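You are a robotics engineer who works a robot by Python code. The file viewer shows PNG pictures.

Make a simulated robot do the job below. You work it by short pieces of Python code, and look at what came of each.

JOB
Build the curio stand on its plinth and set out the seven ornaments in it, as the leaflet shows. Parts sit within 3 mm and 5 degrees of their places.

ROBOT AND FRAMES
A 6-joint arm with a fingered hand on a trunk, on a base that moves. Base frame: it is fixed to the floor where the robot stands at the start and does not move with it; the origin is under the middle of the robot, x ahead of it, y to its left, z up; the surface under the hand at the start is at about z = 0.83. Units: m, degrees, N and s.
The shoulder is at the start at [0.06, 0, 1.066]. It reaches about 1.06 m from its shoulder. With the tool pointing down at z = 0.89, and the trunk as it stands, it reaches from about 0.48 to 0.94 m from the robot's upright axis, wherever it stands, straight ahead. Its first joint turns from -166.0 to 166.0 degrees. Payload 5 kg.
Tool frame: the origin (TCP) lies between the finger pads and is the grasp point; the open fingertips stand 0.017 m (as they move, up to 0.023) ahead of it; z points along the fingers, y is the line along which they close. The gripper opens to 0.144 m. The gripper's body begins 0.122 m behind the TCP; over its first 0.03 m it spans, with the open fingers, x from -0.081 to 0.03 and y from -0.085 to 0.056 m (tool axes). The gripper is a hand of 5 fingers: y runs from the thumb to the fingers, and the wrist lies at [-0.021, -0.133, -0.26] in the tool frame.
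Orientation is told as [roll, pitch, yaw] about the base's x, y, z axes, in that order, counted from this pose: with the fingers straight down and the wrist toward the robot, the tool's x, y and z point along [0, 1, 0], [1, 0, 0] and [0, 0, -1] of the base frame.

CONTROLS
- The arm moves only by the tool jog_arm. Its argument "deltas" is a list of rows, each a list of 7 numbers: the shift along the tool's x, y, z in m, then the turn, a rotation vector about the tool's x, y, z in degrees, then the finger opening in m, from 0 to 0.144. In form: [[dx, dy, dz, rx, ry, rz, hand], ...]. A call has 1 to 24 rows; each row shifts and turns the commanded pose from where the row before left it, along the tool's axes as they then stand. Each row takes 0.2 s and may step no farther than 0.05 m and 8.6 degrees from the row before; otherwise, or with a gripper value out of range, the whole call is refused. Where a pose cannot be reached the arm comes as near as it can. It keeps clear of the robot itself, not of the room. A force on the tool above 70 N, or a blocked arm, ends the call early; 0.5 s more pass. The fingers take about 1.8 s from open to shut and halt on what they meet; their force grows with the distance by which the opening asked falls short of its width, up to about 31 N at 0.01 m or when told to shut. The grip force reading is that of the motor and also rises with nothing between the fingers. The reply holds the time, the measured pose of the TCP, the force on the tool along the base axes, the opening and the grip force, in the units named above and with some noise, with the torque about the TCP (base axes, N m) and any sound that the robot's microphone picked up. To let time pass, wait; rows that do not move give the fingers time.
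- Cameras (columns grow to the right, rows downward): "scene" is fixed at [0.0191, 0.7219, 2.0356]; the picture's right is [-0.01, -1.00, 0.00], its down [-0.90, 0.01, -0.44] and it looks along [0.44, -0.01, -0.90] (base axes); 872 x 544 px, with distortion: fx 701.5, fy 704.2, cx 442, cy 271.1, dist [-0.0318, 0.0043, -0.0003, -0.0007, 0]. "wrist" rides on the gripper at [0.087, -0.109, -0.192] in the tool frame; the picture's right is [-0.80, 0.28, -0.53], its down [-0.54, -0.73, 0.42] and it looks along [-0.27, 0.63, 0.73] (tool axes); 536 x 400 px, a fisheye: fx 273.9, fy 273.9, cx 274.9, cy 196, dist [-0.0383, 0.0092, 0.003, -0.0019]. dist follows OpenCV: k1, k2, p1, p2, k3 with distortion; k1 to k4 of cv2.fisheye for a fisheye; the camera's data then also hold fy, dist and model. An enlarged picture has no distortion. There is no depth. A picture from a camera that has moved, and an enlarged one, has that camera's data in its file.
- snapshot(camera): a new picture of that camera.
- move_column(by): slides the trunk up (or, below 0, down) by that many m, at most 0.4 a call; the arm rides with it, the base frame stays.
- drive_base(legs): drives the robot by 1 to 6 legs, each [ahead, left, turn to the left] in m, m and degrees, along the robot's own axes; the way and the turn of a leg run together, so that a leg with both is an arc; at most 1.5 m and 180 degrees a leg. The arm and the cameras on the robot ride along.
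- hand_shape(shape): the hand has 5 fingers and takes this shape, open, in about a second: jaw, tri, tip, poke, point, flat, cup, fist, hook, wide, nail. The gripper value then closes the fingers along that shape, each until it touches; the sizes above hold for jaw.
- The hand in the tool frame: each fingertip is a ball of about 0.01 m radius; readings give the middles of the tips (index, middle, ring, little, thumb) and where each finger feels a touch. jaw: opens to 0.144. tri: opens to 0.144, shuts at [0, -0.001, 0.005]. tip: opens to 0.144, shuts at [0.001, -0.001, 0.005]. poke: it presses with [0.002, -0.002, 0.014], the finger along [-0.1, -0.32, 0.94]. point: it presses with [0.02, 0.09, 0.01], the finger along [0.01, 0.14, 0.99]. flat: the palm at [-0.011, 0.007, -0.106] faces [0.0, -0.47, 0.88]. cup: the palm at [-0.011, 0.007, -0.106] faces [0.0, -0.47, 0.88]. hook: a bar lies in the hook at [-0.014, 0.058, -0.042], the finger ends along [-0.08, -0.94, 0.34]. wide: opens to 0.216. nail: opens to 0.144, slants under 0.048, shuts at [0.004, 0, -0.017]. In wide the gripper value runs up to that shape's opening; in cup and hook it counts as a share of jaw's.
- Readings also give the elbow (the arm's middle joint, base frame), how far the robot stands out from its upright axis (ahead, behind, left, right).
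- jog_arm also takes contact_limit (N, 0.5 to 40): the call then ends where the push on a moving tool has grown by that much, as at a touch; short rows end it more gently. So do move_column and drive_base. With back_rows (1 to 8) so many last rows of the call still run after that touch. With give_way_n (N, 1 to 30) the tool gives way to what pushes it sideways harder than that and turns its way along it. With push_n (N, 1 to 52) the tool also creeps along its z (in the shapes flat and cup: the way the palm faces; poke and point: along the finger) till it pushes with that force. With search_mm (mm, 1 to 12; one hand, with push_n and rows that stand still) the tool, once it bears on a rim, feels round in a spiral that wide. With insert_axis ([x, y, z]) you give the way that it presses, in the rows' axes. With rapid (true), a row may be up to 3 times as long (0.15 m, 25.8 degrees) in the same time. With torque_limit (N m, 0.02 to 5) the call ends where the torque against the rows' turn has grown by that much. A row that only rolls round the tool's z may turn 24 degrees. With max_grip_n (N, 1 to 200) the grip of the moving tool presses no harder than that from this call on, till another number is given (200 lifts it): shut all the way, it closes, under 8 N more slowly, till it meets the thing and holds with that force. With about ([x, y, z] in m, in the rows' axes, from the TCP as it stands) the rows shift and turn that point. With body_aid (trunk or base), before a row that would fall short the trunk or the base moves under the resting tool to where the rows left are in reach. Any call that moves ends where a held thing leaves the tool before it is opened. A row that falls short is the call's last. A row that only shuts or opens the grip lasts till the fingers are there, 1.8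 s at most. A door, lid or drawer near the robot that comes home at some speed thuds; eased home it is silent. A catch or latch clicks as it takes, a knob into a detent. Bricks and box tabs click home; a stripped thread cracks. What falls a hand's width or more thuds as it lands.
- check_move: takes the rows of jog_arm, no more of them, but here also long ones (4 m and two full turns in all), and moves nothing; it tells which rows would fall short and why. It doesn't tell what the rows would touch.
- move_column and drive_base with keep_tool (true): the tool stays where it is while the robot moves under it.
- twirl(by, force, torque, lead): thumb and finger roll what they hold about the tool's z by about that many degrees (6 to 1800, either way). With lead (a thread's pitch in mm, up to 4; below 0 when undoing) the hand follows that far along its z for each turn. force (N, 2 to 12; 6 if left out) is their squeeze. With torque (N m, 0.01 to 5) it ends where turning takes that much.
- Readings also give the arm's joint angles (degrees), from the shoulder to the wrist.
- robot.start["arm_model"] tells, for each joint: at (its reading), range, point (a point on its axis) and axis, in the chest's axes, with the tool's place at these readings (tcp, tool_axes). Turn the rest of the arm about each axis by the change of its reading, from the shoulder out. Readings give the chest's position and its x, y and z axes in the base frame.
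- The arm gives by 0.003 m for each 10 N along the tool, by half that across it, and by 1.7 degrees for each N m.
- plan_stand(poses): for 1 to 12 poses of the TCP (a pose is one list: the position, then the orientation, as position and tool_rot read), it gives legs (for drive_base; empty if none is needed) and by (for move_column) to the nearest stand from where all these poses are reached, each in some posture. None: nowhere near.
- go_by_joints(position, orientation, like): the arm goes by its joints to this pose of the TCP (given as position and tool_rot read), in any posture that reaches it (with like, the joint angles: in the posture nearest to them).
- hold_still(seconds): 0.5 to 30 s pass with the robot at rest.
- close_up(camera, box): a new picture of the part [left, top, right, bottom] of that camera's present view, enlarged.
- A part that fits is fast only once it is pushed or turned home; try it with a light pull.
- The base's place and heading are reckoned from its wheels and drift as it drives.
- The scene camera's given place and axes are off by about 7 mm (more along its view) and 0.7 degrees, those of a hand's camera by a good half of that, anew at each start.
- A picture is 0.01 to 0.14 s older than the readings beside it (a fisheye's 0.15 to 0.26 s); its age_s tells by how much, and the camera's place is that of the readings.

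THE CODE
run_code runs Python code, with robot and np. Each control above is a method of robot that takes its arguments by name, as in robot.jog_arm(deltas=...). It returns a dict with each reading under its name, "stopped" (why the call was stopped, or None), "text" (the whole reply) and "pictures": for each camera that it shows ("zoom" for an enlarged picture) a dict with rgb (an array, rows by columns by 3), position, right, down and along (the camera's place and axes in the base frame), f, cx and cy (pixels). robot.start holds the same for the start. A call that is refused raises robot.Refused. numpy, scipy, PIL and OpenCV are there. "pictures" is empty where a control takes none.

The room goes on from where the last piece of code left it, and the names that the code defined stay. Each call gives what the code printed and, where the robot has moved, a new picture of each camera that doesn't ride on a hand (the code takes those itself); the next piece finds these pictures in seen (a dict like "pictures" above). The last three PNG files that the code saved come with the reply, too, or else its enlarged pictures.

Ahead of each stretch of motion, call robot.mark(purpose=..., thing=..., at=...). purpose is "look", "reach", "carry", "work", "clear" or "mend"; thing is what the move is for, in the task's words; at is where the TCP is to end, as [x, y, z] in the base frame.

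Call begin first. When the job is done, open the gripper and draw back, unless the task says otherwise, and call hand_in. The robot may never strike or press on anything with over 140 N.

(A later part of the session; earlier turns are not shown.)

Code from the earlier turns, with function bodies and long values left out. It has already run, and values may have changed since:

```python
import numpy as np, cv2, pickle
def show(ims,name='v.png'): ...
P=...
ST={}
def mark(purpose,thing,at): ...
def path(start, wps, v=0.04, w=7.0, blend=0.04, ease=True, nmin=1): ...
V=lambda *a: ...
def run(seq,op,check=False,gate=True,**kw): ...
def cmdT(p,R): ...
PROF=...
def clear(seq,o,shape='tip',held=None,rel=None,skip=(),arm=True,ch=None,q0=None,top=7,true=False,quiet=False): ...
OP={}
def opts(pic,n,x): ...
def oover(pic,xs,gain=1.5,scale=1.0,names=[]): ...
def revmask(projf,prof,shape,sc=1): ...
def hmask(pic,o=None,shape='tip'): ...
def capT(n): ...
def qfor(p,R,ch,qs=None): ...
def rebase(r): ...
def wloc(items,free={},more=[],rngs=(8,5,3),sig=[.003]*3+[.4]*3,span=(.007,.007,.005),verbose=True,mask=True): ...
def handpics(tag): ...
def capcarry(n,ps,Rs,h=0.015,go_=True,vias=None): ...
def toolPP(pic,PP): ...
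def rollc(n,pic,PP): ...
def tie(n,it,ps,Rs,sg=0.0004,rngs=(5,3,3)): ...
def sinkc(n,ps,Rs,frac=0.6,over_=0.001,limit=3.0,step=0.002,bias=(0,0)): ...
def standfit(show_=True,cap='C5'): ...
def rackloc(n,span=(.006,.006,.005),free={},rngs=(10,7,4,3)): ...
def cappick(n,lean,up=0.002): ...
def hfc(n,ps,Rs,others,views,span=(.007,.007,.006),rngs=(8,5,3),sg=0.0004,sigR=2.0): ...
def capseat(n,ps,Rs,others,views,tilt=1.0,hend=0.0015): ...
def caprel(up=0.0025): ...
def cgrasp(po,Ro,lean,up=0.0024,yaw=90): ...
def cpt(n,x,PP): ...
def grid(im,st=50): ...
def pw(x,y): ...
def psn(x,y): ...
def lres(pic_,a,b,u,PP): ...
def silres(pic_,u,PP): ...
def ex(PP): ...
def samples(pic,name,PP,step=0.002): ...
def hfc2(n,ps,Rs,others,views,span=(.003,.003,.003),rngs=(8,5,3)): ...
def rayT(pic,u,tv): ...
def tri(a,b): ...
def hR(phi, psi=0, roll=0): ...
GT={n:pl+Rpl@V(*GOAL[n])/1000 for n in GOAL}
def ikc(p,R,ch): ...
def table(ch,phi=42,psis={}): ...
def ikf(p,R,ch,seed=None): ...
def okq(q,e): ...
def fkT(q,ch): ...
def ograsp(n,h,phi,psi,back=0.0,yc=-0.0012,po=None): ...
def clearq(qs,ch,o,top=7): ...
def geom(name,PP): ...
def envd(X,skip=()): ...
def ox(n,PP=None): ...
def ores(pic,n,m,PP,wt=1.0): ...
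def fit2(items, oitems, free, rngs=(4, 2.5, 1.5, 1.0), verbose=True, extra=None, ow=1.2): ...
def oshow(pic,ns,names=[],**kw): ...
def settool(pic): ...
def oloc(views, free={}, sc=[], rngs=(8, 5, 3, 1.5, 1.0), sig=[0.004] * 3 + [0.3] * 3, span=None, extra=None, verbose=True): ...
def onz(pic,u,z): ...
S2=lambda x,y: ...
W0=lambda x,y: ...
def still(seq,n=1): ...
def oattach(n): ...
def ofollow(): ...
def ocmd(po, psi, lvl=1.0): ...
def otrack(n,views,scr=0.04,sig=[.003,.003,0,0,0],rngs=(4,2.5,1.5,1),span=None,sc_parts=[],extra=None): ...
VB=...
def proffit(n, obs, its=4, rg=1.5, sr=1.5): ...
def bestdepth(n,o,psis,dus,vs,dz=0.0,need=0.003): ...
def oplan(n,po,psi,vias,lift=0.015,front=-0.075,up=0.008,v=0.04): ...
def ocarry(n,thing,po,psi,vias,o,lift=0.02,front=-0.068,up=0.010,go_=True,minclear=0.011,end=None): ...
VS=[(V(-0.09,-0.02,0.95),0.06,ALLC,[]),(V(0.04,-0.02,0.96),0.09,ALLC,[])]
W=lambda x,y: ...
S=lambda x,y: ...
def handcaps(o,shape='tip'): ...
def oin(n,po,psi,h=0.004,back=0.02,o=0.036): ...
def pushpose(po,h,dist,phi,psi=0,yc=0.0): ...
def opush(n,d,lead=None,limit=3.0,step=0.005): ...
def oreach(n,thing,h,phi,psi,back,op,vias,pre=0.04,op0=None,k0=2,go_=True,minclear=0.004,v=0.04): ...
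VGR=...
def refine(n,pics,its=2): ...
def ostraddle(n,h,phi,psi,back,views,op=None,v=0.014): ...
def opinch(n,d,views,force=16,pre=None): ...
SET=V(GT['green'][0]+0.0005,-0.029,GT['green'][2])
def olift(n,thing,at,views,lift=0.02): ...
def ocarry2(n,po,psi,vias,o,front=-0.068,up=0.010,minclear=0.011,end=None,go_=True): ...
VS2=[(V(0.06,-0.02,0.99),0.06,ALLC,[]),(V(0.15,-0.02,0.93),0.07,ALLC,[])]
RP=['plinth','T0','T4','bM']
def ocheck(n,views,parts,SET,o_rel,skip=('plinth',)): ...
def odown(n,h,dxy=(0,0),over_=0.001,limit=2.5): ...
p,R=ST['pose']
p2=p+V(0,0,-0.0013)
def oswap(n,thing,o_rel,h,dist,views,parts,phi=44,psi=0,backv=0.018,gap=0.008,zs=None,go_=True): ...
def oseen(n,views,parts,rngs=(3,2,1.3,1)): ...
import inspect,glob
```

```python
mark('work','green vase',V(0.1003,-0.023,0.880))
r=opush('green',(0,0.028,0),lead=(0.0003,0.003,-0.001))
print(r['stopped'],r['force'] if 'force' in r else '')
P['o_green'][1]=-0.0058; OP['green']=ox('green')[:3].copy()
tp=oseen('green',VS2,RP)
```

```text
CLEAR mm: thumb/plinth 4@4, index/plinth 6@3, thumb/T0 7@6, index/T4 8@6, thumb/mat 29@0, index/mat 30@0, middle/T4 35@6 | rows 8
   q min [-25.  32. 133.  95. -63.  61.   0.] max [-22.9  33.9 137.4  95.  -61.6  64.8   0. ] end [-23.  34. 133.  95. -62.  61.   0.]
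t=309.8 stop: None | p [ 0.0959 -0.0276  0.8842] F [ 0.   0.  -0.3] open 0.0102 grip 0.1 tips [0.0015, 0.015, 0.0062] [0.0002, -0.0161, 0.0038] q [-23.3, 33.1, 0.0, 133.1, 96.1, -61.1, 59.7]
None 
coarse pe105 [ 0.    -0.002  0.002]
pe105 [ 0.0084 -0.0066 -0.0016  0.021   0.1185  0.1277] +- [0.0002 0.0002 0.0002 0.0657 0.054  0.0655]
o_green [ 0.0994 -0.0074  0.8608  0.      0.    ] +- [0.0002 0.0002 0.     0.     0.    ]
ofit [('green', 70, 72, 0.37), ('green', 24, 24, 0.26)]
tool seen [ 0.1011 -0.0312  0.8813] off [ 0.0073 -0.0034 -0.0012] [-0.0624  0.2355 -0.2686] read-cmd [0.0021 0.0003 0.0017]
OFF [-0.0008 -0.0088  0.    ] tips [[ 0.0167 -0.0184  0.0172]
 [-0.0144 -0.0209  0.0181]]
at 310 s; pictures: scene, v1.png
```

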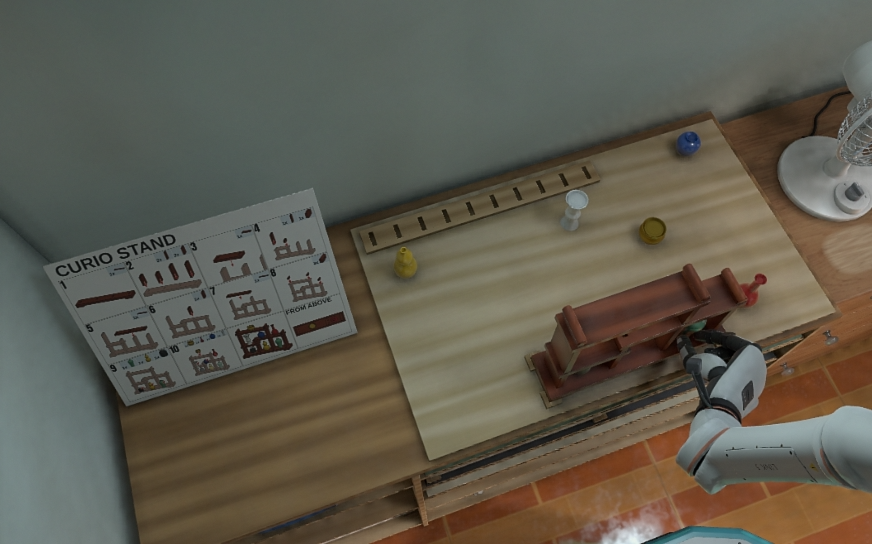

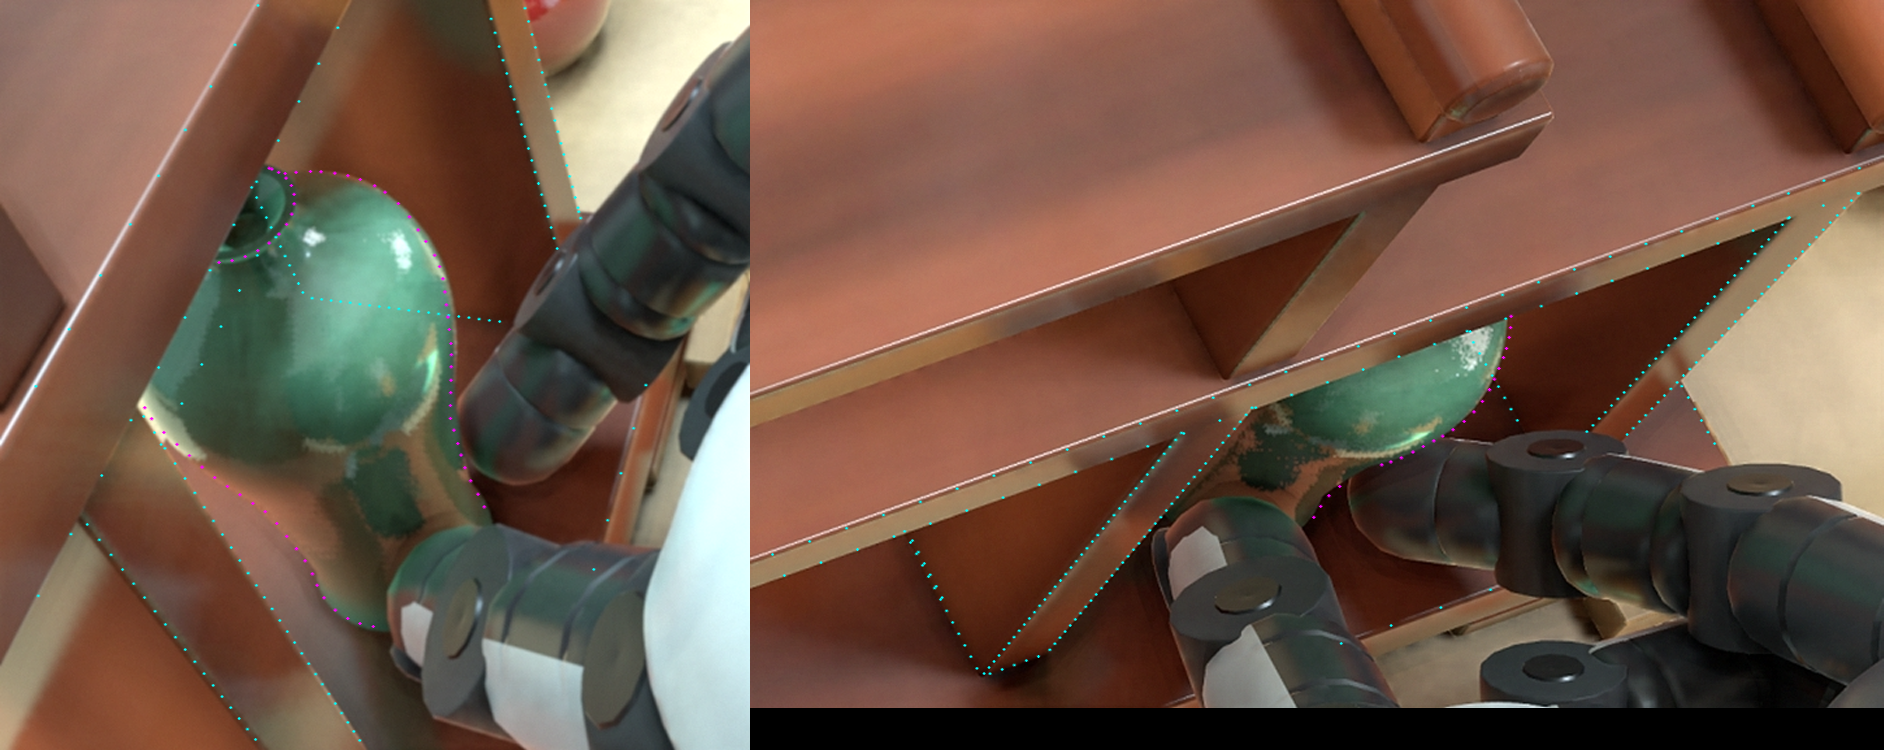

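```python
r=opush('green',(0.0003,0.0085,0.0003),step=0.003)
P['o_green'][1]+=0.0085; OP['green']=ox('green')[:3].copy()
tp=oseen('green',VS2,RP)
```

```text
CLEAR mm: thumb/T0 2@2, index/T4 3@2, thumb/plinth 5@0, index/plinth 7@0, middle/T4 28@2, thumb/mat 30@0, index/mat 31@0 | rows 4
   q min [-23.  34. 132.  95. -61.  60.   0.] max [-22.3  34.1 133.2  94.7 -61.2  60.8   0. ] end [-22.  34. 132.  95. -61.  60.   0.]
Traceback (most recent call last):
  File "code177", line 1, in <module>
    r=opush('green',(0.0003,0.0085,0.0003),step=0.003)
  File "code162", line 5, in opush
    L,_=clear(seq,ST['op'],skip=(n,)); assert L[0][1][0]>0.003
                                              ^^^^^^^^^^^^^^^^
AssertionError
at 310 s; pictures: none, as the robot has not moved
```

```python
p,R=ST['pose']
for o_,dv in [(0.010,0.0),(0.010,0.006),(0.004,0.0065),(0.002,0.006),(0.0,0.0055)]:
    print(o_,dv); clear([(p+V(0.0003,dv,0.0003),R)],o_,skip=('green',),arm=False,top=4)
print(PROF['green'])
```

```text
0.01 0.0
CLEAR mm: thumb/plinth 6@0, index/plinth 7@0, index/T4 8@0, thumb/T0 8@0 | rows 1
0.01 0.006
CLEAR mm: thumb/T0 4@0, index/T4 4@0, thumb/plinth 6@0, index/plinth 7@0 | rows 1
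0.004 0.0065
CLEAR mm: thumb/T0 5@0, thumb/plinth 6@0, index/T4 6@0, index/plinth 7@0 | rows 1
0.002 0.006
CLEAR mm: thumb/plinth 6@0, thumb/T0 6@0, index/plinth 7@0, index/T4 7@0 | rows 1
0.0 0.0055
CLEAR mm: thumb/plinth 6@0, thumb/T0 7@0, index/plinth 7@0, index/T4 8@0 | rows 1
[(np.float64(0.0), np.float64(14.94)), (np.float64(4.0), np.float64(14.57)), (np.float64(12.01), np.float64(14.41)), (np.float64(30.2), np.float64(15.57)), (np.float64(48.12), np.float64(19.98)), (np.float64(60.28), np.float64(21.92)), (np.float64(68.12), np.float64(20.69)), (np.float64(74.05), np.float64(13.71)), (np.float64(77.04), np.float64(5.7)), (np.float64(80.04), np.float64(5.7)), (83.4, 8.0)]
at 310 s; pictures: none, as the robot has not moved
```

```python
p,R=ST['pose']
a=p+V(0,-0.003,0.0002)
seq=[(a,R),(a,R)]+[(a+V(0.0003,0.0092,0)*f,R) for f in (1/3,2/3,1,1)]
ops=[0.010,0.003,0.003,0.003,0.003,0.003]
clear(seq[1:],0.003,skip=('green',),arm=False,top=4)
r=run(seq,ops,contact_limit=3)
P['o_green'][1]=0.001; OP['green']=ox('green')[:3].copy()
tp=oseen('green',VS2,RP)
```

```text
CLEAR mm: thumb/T0 5@3, thumb/plinth 6@0, index/T4 7@3, index/plinth 7@0 | rows 5
t=311.4 stop: None | p [ 0.0957 -0.0211  0.8832] F [ 0.3 -0.5 -0.1] open 0.003 grip 0.0 tips [0.0021, 0.0121, 0.006] [-0.0002, -0.0139, 0.0044] q [-22.9, 33.6, 0.0, 132.0, 95.9, -60.9, 59.0]
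coarse pe106 [ 0.     0.    -0.001]
pe106 [ 0.0079 -0.0041 -0.0015 -0.0673  0.1085 -0.0296] +- [0.0001 0.0002 0.0002 0.0608 0.0485 0.0577]
o_green [0.0988 0.0015 0.8608 0.     0.    ] +- [0.0003 0.0003 0.     0.     0.    ]
ofit [('green', 41, 42, 0.3), ('green', 14, 14, 0.33)]
tool seen [ 0.1013 -0.0246  0.8803] off [ 0.0072 -0.003  -0.0025] [-0.0699  0.2175 -0.3065] read-cmd [0.0016 0.0006 0.0005]
OFF [-0.0013  0.0001  0.    ] tips [[ 0.0146 -0.0204  0.0167]
 [-0.0114 -0.023   0.0163]]
at 311 s; pictures: scene, v1.png
```

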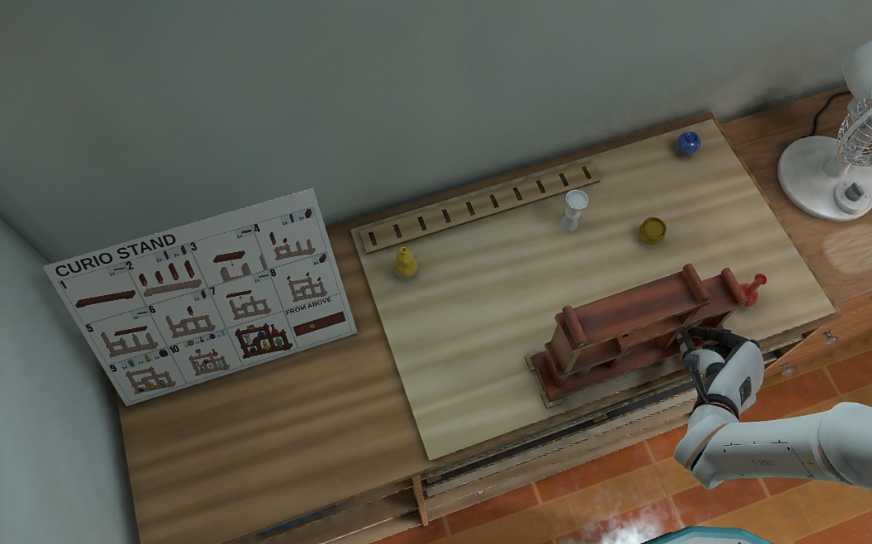

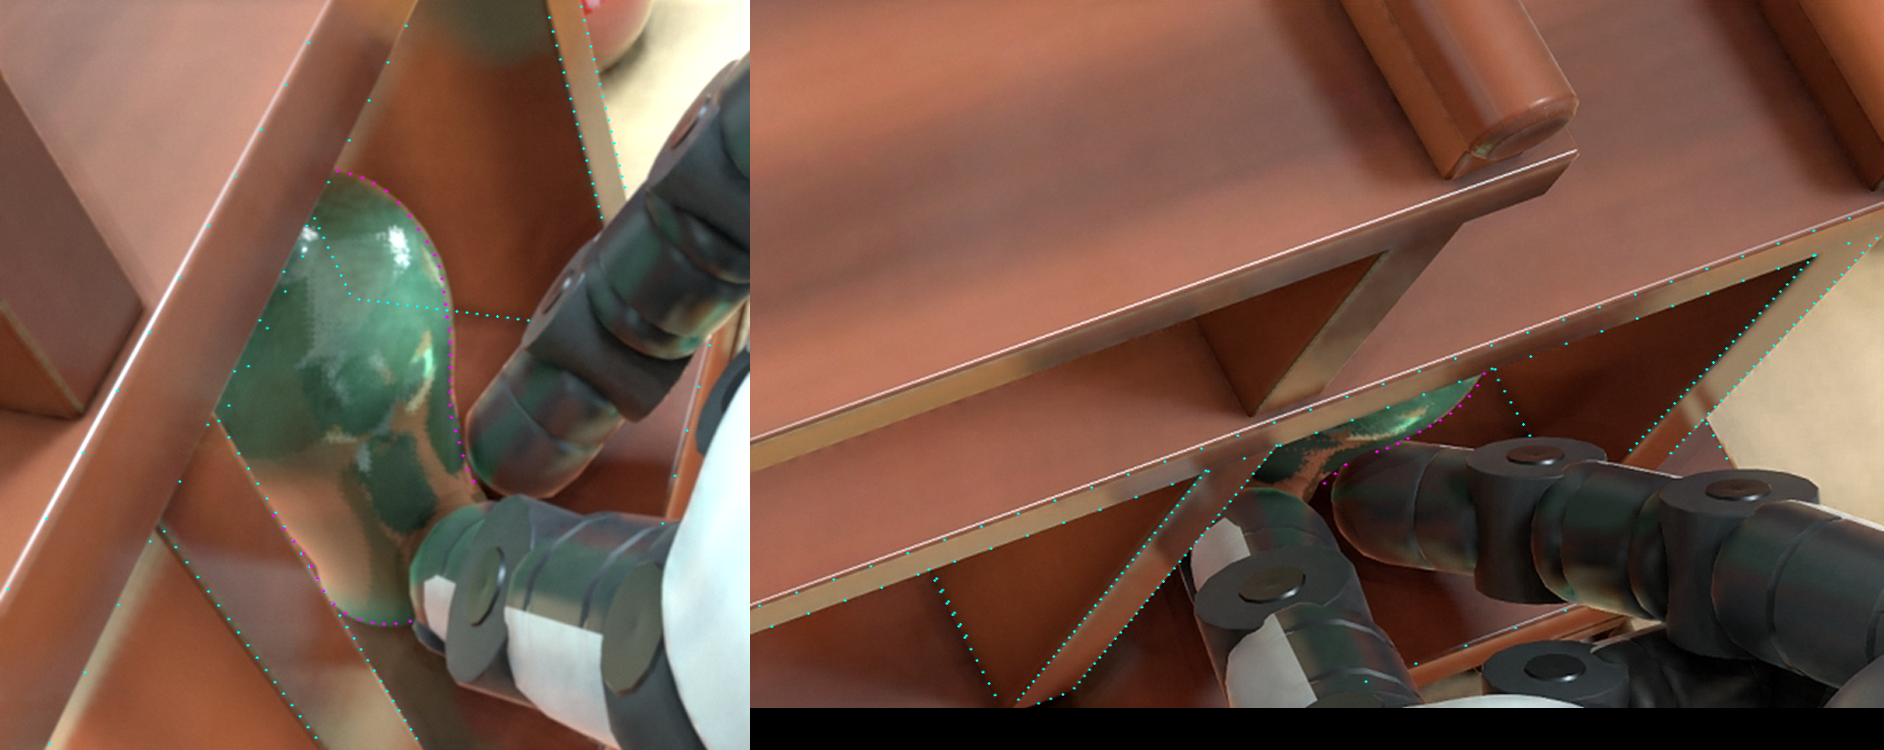

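```python
p,R=ST['pose']; print(p)
vias=[((p[0],-0.075,p[2]+0.006),0.0),((0.03,-0.095,0.90),0.05),((-0.20,-0.095,0.915),0.3),((-0.255,0.0,0.92),0.55),((-0.27,0.17,0.925),0.9)]
for psi in (45,38):
    print(psi); g,Rg=oreach('gourd','yellow gourd',0.046,40,psi,0.0,0.055,vias,k0=4,go_=False)
```

```text
[ 0.0941 -0.0217  0.8827]
45
CLEAR mm: thumb/plinth 6@0, index/plinth 7@0, thumb/green 10@0, index/green 11@0, thumb/T0 14@0, index/T4 14@0, thumb/mat 30@0 | rows 5
   q min [-41.  29. 134.  95. -66.  62.   0.] max [-23.2  33.3 140.7 109.9 -61.8  65.6   0. ] end [-41.  29. 138. 110. -66.  62.   0.]
CLEAR mm: palm/bS -19@10, palm/T8 -18@11, ring/bS -11@10, palm/M6 -11@11, ring/T8 -6@11, middle/T8 -3@10, index/bS -1@7 | rows 18
   q min [-57.  29.  66.  82. -71.   8.   0.] max [-31.4  63.1 138.  124.4 -30.6  62.5   0. ] end [-31.  63.  66.  89. -31.   8.   0.]
CLEAR mm: arm/bL 3@0, arm/C2 3@0, thumb/gourd 11@0, index/gourd 13@0, arm/T8 18@0, middle/gourd 21@0, thumb/mat 34@0 | rows 1
   q min [-32.  72.  54.  97. -31.  -1.   0.] max [-32.   71.5  53.7  97.2 -30.8  -1.2   0. ] end [-32.  72.  54.  97. -31.  -1.   0.]
22 every row is in reach
fingertips at the last pose, as now bent (base frame): [[0.601, 0.757, 0.913], [0.558, 0.706, 0.949], [0.543, 0.687, 0.939], [0.533, 0.671, 0.932], [0.577, 0.765, 0.913]]
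38
CLEAR mm: thumb/plinth 6@0, index/plinth 7@0, thumb/green 10@0, index/green 11@0, thumb/T0 14@0, index/T4 14@0, thumb/mat 30@0 | rows 5
   q min [-41.  29. 134.  95. -66.  62.   0.] max [-23.2  33.3 140.6 110.8 -61.8  65.6   0. ] end [-41.  29. 138. 111. -66.  62.   0.]
CLEAR mm: palm/bS -18@11, palm/T8 -11@11, ring/bS -6@11, palm/M6 -6@11, index/bS -0@8, ring/T8 2@11, middle/T8 2@10 | rows 18
   q min [-58.  29.  62.  94. -72.   5.   0.] max [-34.2  65.  137.7 127.3 -39.4  62.3   0. ] end [-34.  65.  62. 101. -39.   5.   0.]
CLEAR mm: thumb/gourd 11@0, index/gourd 13@0, middle/gourd 21@0, arm/bL 25@0, arm/C2 26@0, thumb/mat 34@0, index/mat 35@0 | rows 1
   q min [-34.  74.  48. 108. -40.  -3.   0.] max [-34.3  74.2  48.4 108.3 -40.   -2.7   0. ] end [-34.  74.  48. 108. -40.  -3.   0.]
22 every row is in reach
fingertips at the last pose, as now bent (base frame): [[0.597, 0.757, 0.913], [0.548, 0.712, 0.949], [0.531, 0.695, 0.939], [0.519, 0.68, 0.932], [0.574, 0.768, 0.913]]
at 311 s; pictures: scene
```

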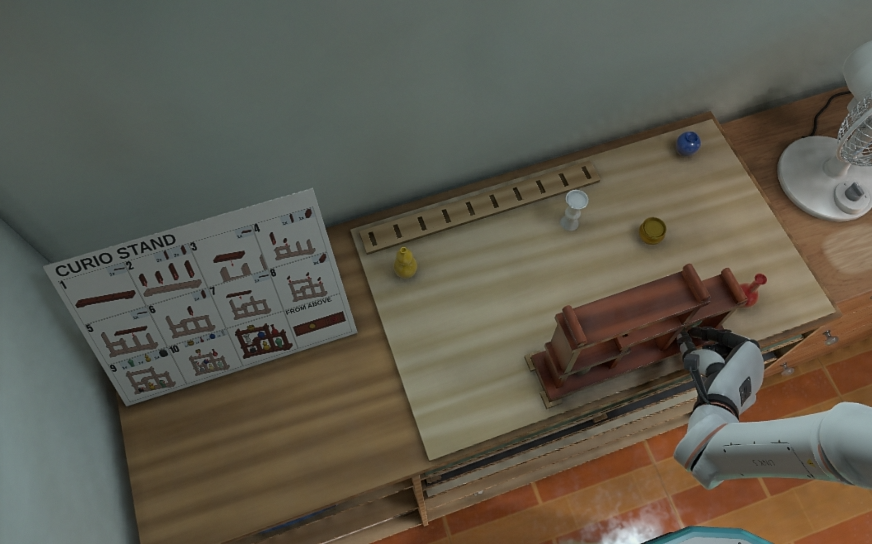

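```python
for phi in (40,46):
  for psi in (34,30,26):
    g,Rg=ograsp('gourd',0.046,phi,psi); gc,Rc=cmdT(g,Rg)
    print(phi,psi); clear([(gc,Rc)],0.055,skip=('gourd','mat'),top=3,q0=np.array([-34.3,74.2,48.4,108.3,-40,-2.7]))
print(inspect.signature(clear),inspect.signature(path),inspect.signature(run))
```

```text
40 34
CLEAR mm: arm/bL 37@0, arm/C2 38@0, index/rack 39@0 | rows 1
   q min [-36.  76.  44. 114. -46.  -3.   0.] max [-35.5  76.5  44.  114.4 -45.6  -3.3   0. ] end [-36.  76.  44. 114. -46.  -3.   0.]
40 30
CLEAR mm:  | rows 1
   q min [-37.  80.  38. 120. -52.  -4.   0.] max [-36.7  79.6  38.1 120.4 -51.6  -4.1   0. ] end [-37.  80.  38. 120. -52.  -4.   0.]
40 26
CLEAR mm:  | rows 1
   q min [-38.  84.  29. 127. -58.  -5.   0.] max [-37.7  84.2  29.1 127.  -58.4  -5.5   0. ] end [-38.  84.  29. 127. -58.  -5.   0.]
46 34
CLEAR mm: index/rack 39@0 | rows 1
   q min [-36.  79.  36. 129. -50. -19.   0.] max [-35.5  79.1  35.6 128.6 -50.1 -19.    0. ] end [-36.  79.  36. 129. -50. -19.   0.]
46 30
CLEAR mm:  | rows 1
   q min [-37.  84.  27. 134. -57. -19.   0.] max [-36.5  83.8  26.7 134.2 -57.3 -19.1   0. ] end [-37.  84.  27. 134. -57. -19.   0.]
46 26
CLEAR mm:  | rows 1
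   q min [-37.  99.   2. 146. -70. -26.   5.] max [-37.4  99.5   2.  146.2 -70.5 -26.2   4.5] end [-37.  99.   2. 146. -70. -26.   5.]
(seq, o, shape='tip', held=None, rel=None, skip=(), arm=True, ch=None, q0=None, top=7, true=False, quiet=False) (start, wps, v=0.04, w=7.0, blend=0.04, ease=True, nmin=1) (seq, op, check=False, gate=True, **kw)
at 311 s; pictures: none, as the robot has not moved
```

```python
p,R=ST['pose']
vias=[((p[0],-0.078,p[2]+0.006),0.0),((0.03,-0.10,0.90),0.03),((-0.23,-0.10,0.915),0.2),((-0.305,-0.02,0.92),0.45),((-0.31,0.17,0.925),0.9)]
g,Rg=oreach('gourd','yellow gourd',0.046,40,34,0.0,0.055,vias,k0=4,go_=False)
```

```text
CLEAR mm: thumb/plinth 6@0, index/plinth 7@0, thumb/green 10@0, index/green 12@0, thumb/T0 14@0, index/T4 14@0, thumb/mat 30@0 | rows 5
   q min [-42.  29. 134.  95. -66.  62.   0.] max [-23.2  33.3 140.9 113.1 -61.8  65.9   0. ] end [-42.  29. 137. 113. -66.  62.   0.]
CLEAR mm: thumb/gourd 25@17, index/gourd 26@17, palm/bS 30@13, palm/T8 38@13, palm/M6 40@13 | rows 19
   q min [-60.  29.  59. 105. -78.   5.   0.] max [-35.6  66.7 137.5 137.7 -44.6  62.2   0. ] end [-36.  67.  59. 108. -45.   5.   0.]
CLEAR mm: thumb/gourd 11@0, index/gourd 13@0, middle/gourd 21@0, thumb/mat 34@0, index/mat 35@0, ring/mat 36@0, arm/bL 37@0 | rows 1
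   q min [-36.  76.  44. 114. -46.  -3.   0.] max [-35.5  76.5  44.  114.4 -45.6  -3.3   0. ] end [-36.  76.  44. 114. -46.  -3.   0.]
23 every row is in reach
fingertips at the last pose, as now bent (base frame): [[0.595, 0.757, 0.913], [0.543, 0.716, 0.949], [0.525, 0.7, 0.939], [0.512, 0.686, 0.932], [0.573, 0.77, 0.913]]
at 311 s; pictures: scene
```

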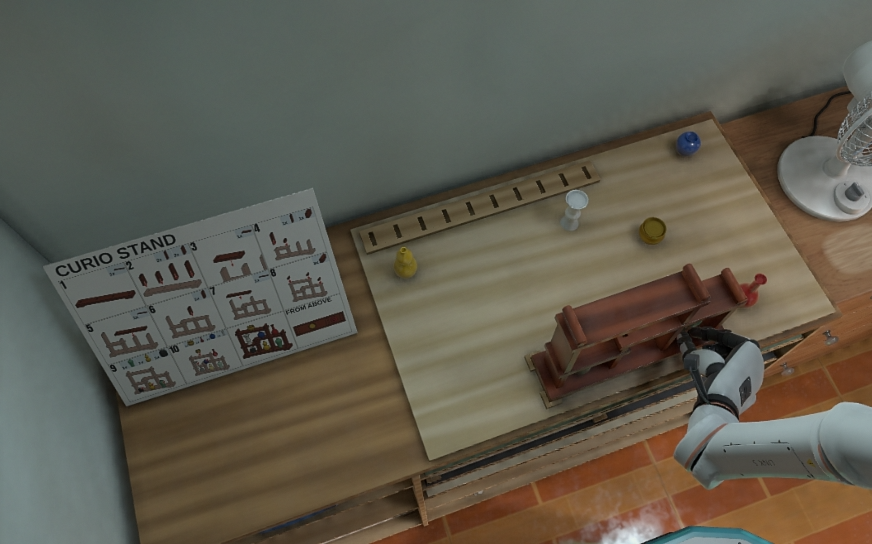

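```python
GOOD_O={'black':ox('black').copy(),'green':ox('green').copy()}
g,Rg=oreach('gourd','yellow gourd',0.046,40,34,0.0,0.055,vias,k0=4)
n='gourd'
it=oloc([(OP[n]+V(0,0,0.043),0.058,[],[n])]+VGR,span=(.008,.008,.006))
show([oshow(it[0][0],[n],gain=1.4,scale=1.2),oshow(it[2][0],[n],['matk','rack'],gain=1.4,scale=1.2)],'v1.png')
```

```text
CLEAR mm: thumb/plinth 6@0, index/plinth 7@0, thumb/green 10@0, index/green 12@0, thumb/T0 14@0, index/T4 14@0, thumb/mat 30@0 | rows 5
   q min [-42.  29. 134.  95. -66.  62.   0.] max [-23.2  33.3 140.9 113.1 -61.8  65.9   0. ] end [-42.  29. 137. 113. -66.  62.   0.]
CLEAR mm: thumb/gourd 25@17, index/gourd 26@17, palm/bS 30@13, palm/T8 38@13, palm/M6 40@13 | rows 19
   q min [-60.  29.  59. 105. -78.   5.   0.] max [-35.6  66.7 137.5 137.7 -44.6  62.2   0. ] end [-36.  67.  59. 108. -45.   5.   0.]
CLEAR mm: thumb/gourd 11@0, index/gourd 13@0, middle/gourd 21@0, thumb/mat 34@0, index/mat 35@0, ring/mat 36@0, arm/bL 37@0 | rows 1
   q min [-36.  76.  44. 114. -46.  -3.   0.] max [-35.5  76.5  44.  114.4 -45.6  -3.3   0. ] end [-36.  76.  44. 114. -46.  -3.   0.]
t=316.8 stop: None | p [-0.3133  0.2561  0.9137] F [ 0.5 -0.7  0.1] open 0.0521 grip 0.0 tips [-0.0005, 0.0367, 0.006] [0.0002, -0.0389, 0.0046] q [-35.8, 66.4, 0.0, 58.7, 109.1, -44.8, 3.5]
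coarse pe107 [-0.002  0.002  0.   ]
pe107 [ 0.0073 -0.0012 -0.0002 -0.1048  0.1666 -0.2047] +- [0.0003 0.0003 0.0004 0.0675 0.0712 0.0516]
ofit [('gourd', 98, 100, 0.15), ('gourd', 97, 100, 0.15)]
tool seen [-0.3099  0.2572  0.9126] off [ 0.0049 -0.0009 -0.0008] [-0.2004  0.1821 -0.3237] read-cmd [ 0.0014 -0.002   0.0002]
at 317 s; pictures: scene, v1.png
```

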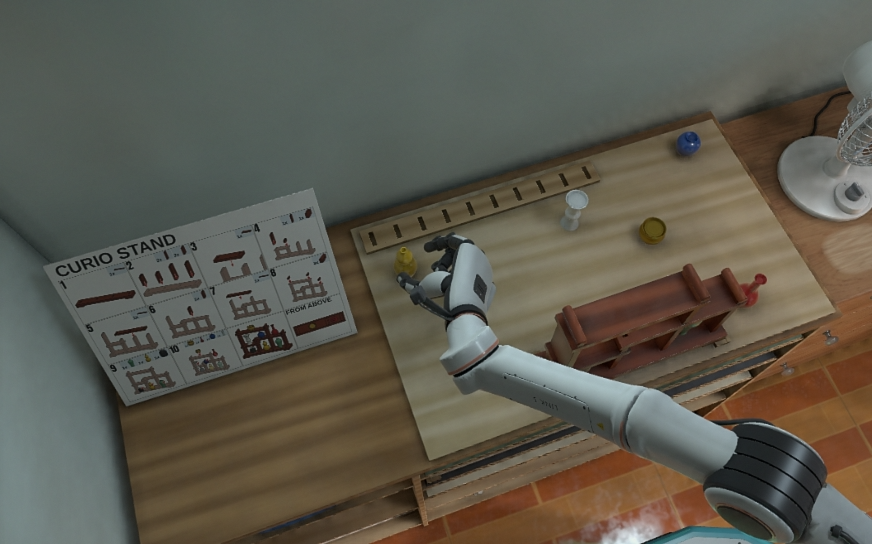

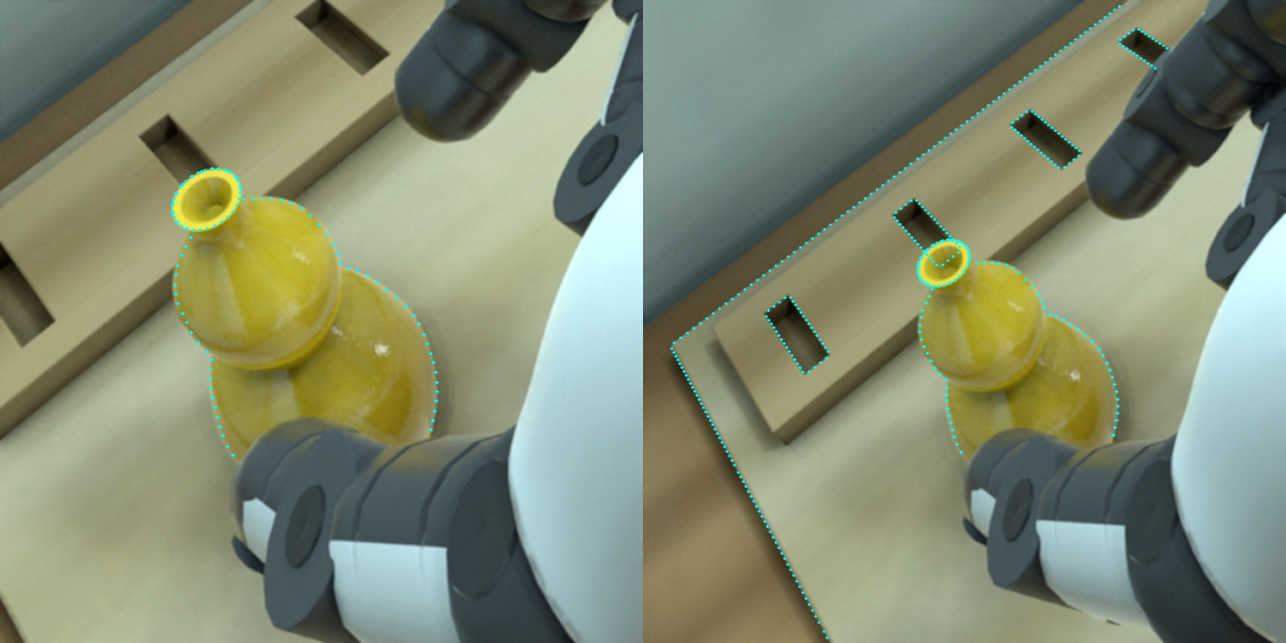

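```python
def ballr(n,z,rb=10.3):
    pr=np.array(PROF[n],float); zz=np.arange(0,pr[-1,0],0.2); rr=np.interp(zz,pr[:,0],pr[:,1]); m=np.abs(zz-z)<rb
    return (rr[m]+np.sqrt(rb**2-(zz[m]-z)**2)).max()
print([(z,round(ballr('gourd',z),1)) for z in range(42,54)])
zb=min(np.arange(42,54,0.5),key=lambda z:ballr('gourd',z)); print(zb)
g,Rg=ostraddle('gourd',zb/1000,40,34,0.0,VGR,op=0.046)
```

```text
[(42, np.float64(25.3)), (43, np.float64(24.5)), (44, np.float64(23.7)), (45, np.float64(22.9)), (46, np.float64(22.3)), (47, np.float64(22.7)), (48, np.float64(23.0)), (49, np.float64(23.3)), (50, np.float64(23.5)), (51, np.float64(23.8)), (52, np.float64(24.0)), (53, np.float64(24.3))]
46.0
CLEAR mm: thumb/gourd 7@4, index/gourd 10@4, middle/gourd 21@4, thumb/mat 34@4, index/mat 35@4, ring/mat 36@4, arm/bL 37@4 | rows 6
   q min [-36.  68.  45. 108. -45.  -2.   0.] max [-35.5  76.   57.7 113.4 -44.7   4.    0. ] end [-36.  76.  45. 113. -45.  -2.   0.]
t=318.3 stop: None | p [-0.3288  0.281   0.8882] F [-0.1  0.3  0. ] open 0.0471 grip 0.1 tips [0.0004, 0.0323, 0.0056] [0.0008, -0.034, 0.0044] q [-35.7, 75.8, 0.0, 44.4, 115.2, -45.7, -4.0]
pe108 [ 0.0063  0.0006 -0.0013 -0.0929  0.1521 -0.1166] +- [0.0003 0.0003 0.0004 0.0687 0.0811 0.0438]
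ofit [('gourd', 85, 85, 0.13), ('gourd', 85, 87, 0.16)]
tool seen [-0.3254  0.2809  0.8859] off [ 0.0041 -0.0005 -0.0002] [-0.39    0.0716 -0.3603] read-cmd [ 0.0007 -0.0004  0.0021]
tips [[ 0.0273  0.0189  0.0461]
 [-0.0274 -0.0187  0.0472]] corr [ 0.0007 -0.0004 -0.0006]
at 318 s; pictures: scene, v1.png
```

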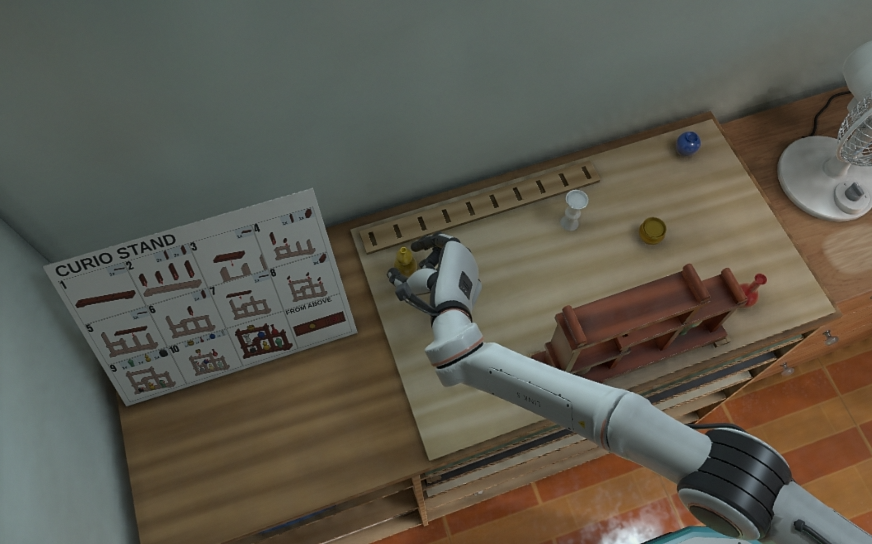

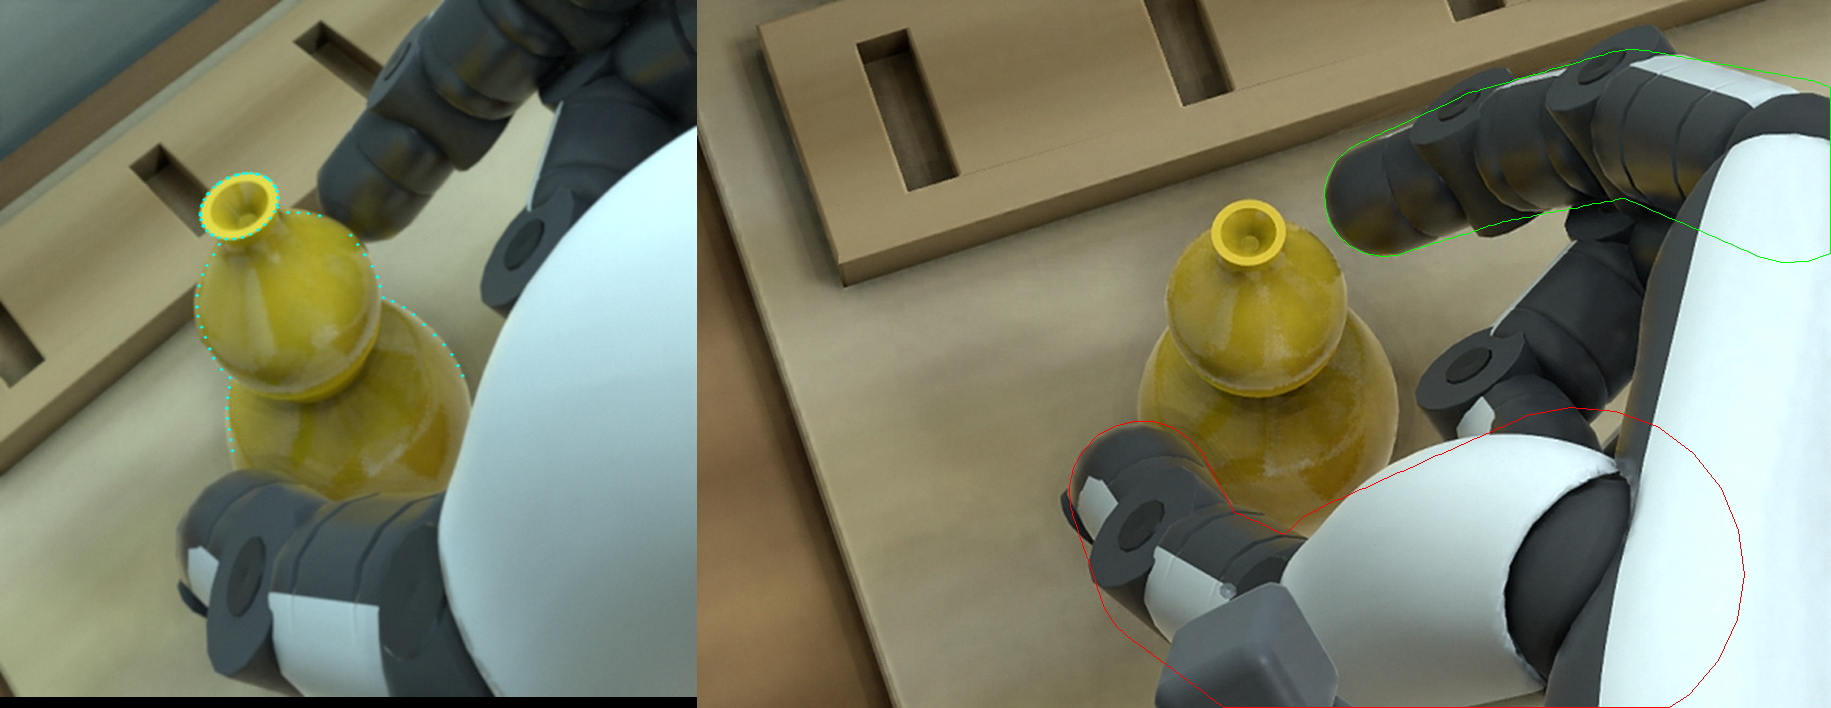

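```python
it,s1=opinch('gourd',(0.0002,-0.0001,-0.0004),VGR,force=16,pre=0.036)
o=ST['r']['gripper_opening'] if 'gripper_opening' in ST['r'] else None
print([k for k in ST['r'].keys()])
```

```text
t=321.4 stop: None | p [-0.3287  0.281   0.8886] F [1.5 0.2 1. ] open 0.0182 grip 7.0 tips [0.0014, 0.0164, 0.0059] [0.0004, -0.0224, 0.0044] q [-35.7, 75.8, 0.0, 44.5, 115.1, -45.7, -3.8]
   > mean force: [0.38, -0.16, 0.63]
   > touch: [[-0.0004, 0.0116, 0.0057], -, -, -, [0.0003, -0.0135, 0.0048]]
pe109 [ 0.0061  0.0008 -0.001  -0.0623  0.0922 -0.0881] +- [0.0004 0.0004 0.0005 0.0873 0.0968 0.0459]
o_gourd [-0.3285  0.2843  0.8366  0.5355 -0.3376] +- [0.0003 0.0007 0.0003 0.4552 0.2245]
ofit [('gourd', 69, 70, 0.1), ('gourd', 69, 70, 0.12), ('gourd', 71, 71, 0.08)]
tool seen [-0.3254  0.2813  0.8868] off [0.004  0.     0.0011] [-0.3044  0.0524 -0.3579] read-cmd [ 0.0006 -0.0003  0.0029]
rel [-0.0357 -0.0009  0.0356] tips [[ 0.0137  0.0107  0.0475]
 [-0.0175 -0.0125  0.0477]]
['stopped', 'text', 'clock', 'position', 'tool_rot', 'contact_force', 'mean force', 'torque', 'opening', 'gripper_force', 'shape', 'fingertips', 'touch', 'joint angles', 'elbow', "joints allow a turn about the tool's z of", 'trunk travel left (down, up)', 'robot x, y, heading', 'stands out', 'chest position', 'chest axes', 'pictures']
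at 321 s; pictures: scene, v1.png
```

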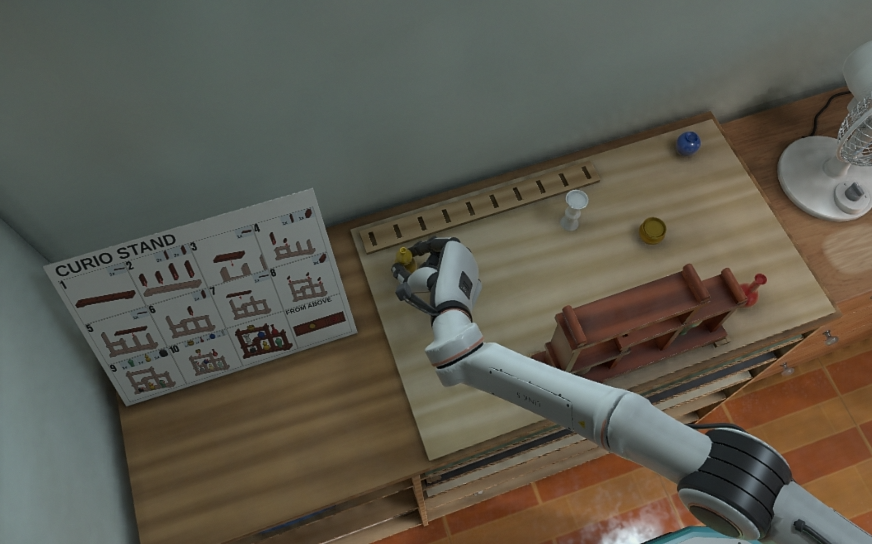

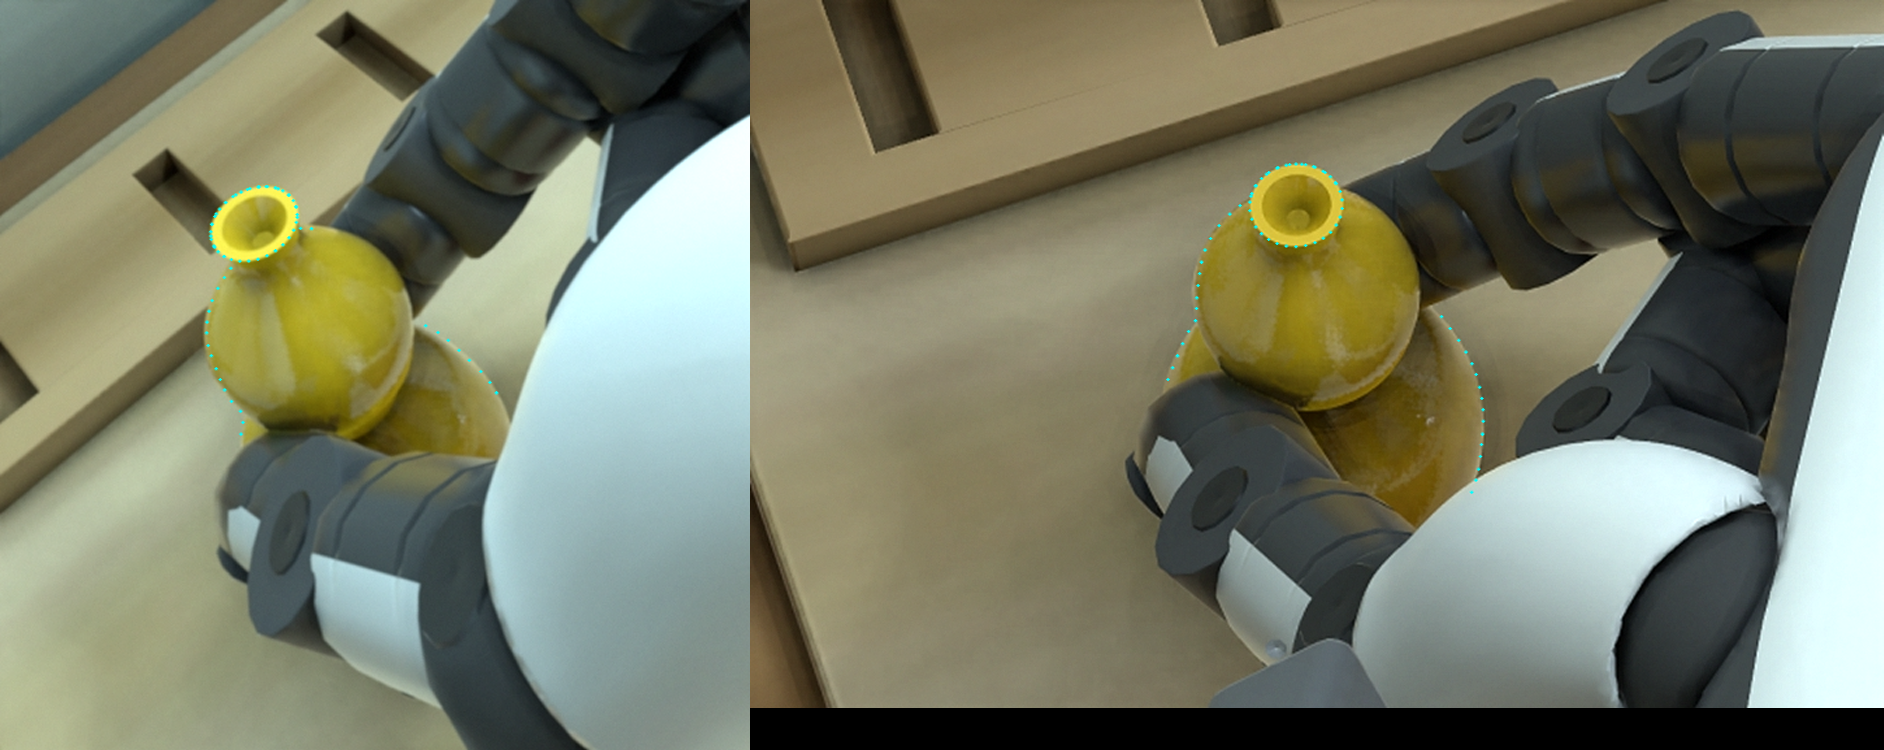

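```python
bestdepth('gourd',0.031,(-10,-5,0,5,10),(-0.003,0,0.003),np.arange(0.0,-0.036,-0.001),need=0.004)
```

```text
-10 [(0.003, np.float64(-0.034), np.str_('thumb'), 'M9', np.float64(4.6))]
-5 [(0, np.float64(-0.033), np.str_('thumb'), 'M9', np.float64(4.4)), (0.003, np.float64(-0.03), np.str_('thumb'), 'M9', np.float64(4.4))]
0 [(-0.003, np.float64(-0.033), np.str_('thumb'), 'M9', np.float64(4.3)), (0, np.float64(-0.03), np.str_('index'), 'T0', np.float64(4.6)), (0.003, np.float64(-0.033), np.str_('index'), 'T0', np.float64(4.7))]
5 [(-0.003, np.float64(-0.031), np.str_('index'), 'T0', np.float64(4.3)), (0, np.float64(-0.033), np.str_('index'), 'T0', np.float64(4.1))]
10 [(-0.003, np.float64(-0.035), np.str_('index'), 'T0', np.float64(4.5))]
at 321 s; pictures: none, as the robot has not moved
```

```python
SET=V(GT['gourd'][0],-0.0292,GT['gourd'][2])
pc,Rc=ocmd(SET,0)
tilt=olift('gourd','yellow gourd',pc+ST['off'],VGR); print(tilt,ST['r']['gripper_force'],ST['r']['opening'])
vias=[((-0.312,0.17,0.925),0.1),((-0.305,-0.02,0.925),0.55),((-0.23,-0.095,0.925),0.8),((-0.05,-0.085,0.925),1.0)]
ocarry2('gourd',SET,0,vias,0.022,go_=False)
```

```text
t=322.7 stop: None | p [-0.329   0.2815  0.908 ] F [-0.7  0.4 -0.4] open 0.0196 grip 16.4 tips [0.001, 0.0172, 0.0048] [-0.0008, -0.0202, 0.0044] q [-35.7, 73.5, 0.0, 45.9, 116.2, -46.0, -5.1]
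   > touch: [[0.0007, 0.0109, 0.0054], -, -, -, [0.0007, -0.0131, 0.0039]]
pe110 [ 0.0047  0.0013 -0.0005 -0.0373 -0.0272 -0.1176] +- [0.0005 0.0006 0.0007 0.1055 0.1046 0.0503]
o_gourd [-0.3291  0.2836  0.8568  0.4775 -0.2838] +- [0.0003 0.0008 0.0008 0.4794 0.2282]
ofit [('gourd', 67, 68, 0.08), ('gourd', 69, 69, 0.1), ('gourd', 70, 70, 0.09)]
tool seen [-0.3259  0.2816  0.9059] off [0.0034 0.0003 0.0002] [-0.3743 -0.0274 -0.3501] read-cmd [0.0004 0.0001 0.0023]
slip [ 0.0004 -0.0006 -0.0012]
0.5554430264299433 16.4 0.0196
CLEAR mm: held/plinth 17@18, held/mat 22@0, held/M9 29@16, thumb/bS 32@18, held/bS 33@17, thumb/M9 35@17, palm/bS 36@5, index/T0 36@18 | rows 20
   q min [-60.  30.  51. 106. -79.  -0.   0.] max [-36.1  71.4 134.  135.2 -46.   63.2   0. ] end [-40.  30. 134. 113. -69.  63.   0.]
20 every row is in reach
fingertips at the last pose, as now bent (base frame): [[0.381, 0.343, 0.919], [0.303, 0.336, 0.966], [0.28, 0.333, 0.954], [0.264, 0.328, 0.947], [0.368, 0.377, 0.919]]
at 323 s; pictures: scene, v1.png
```

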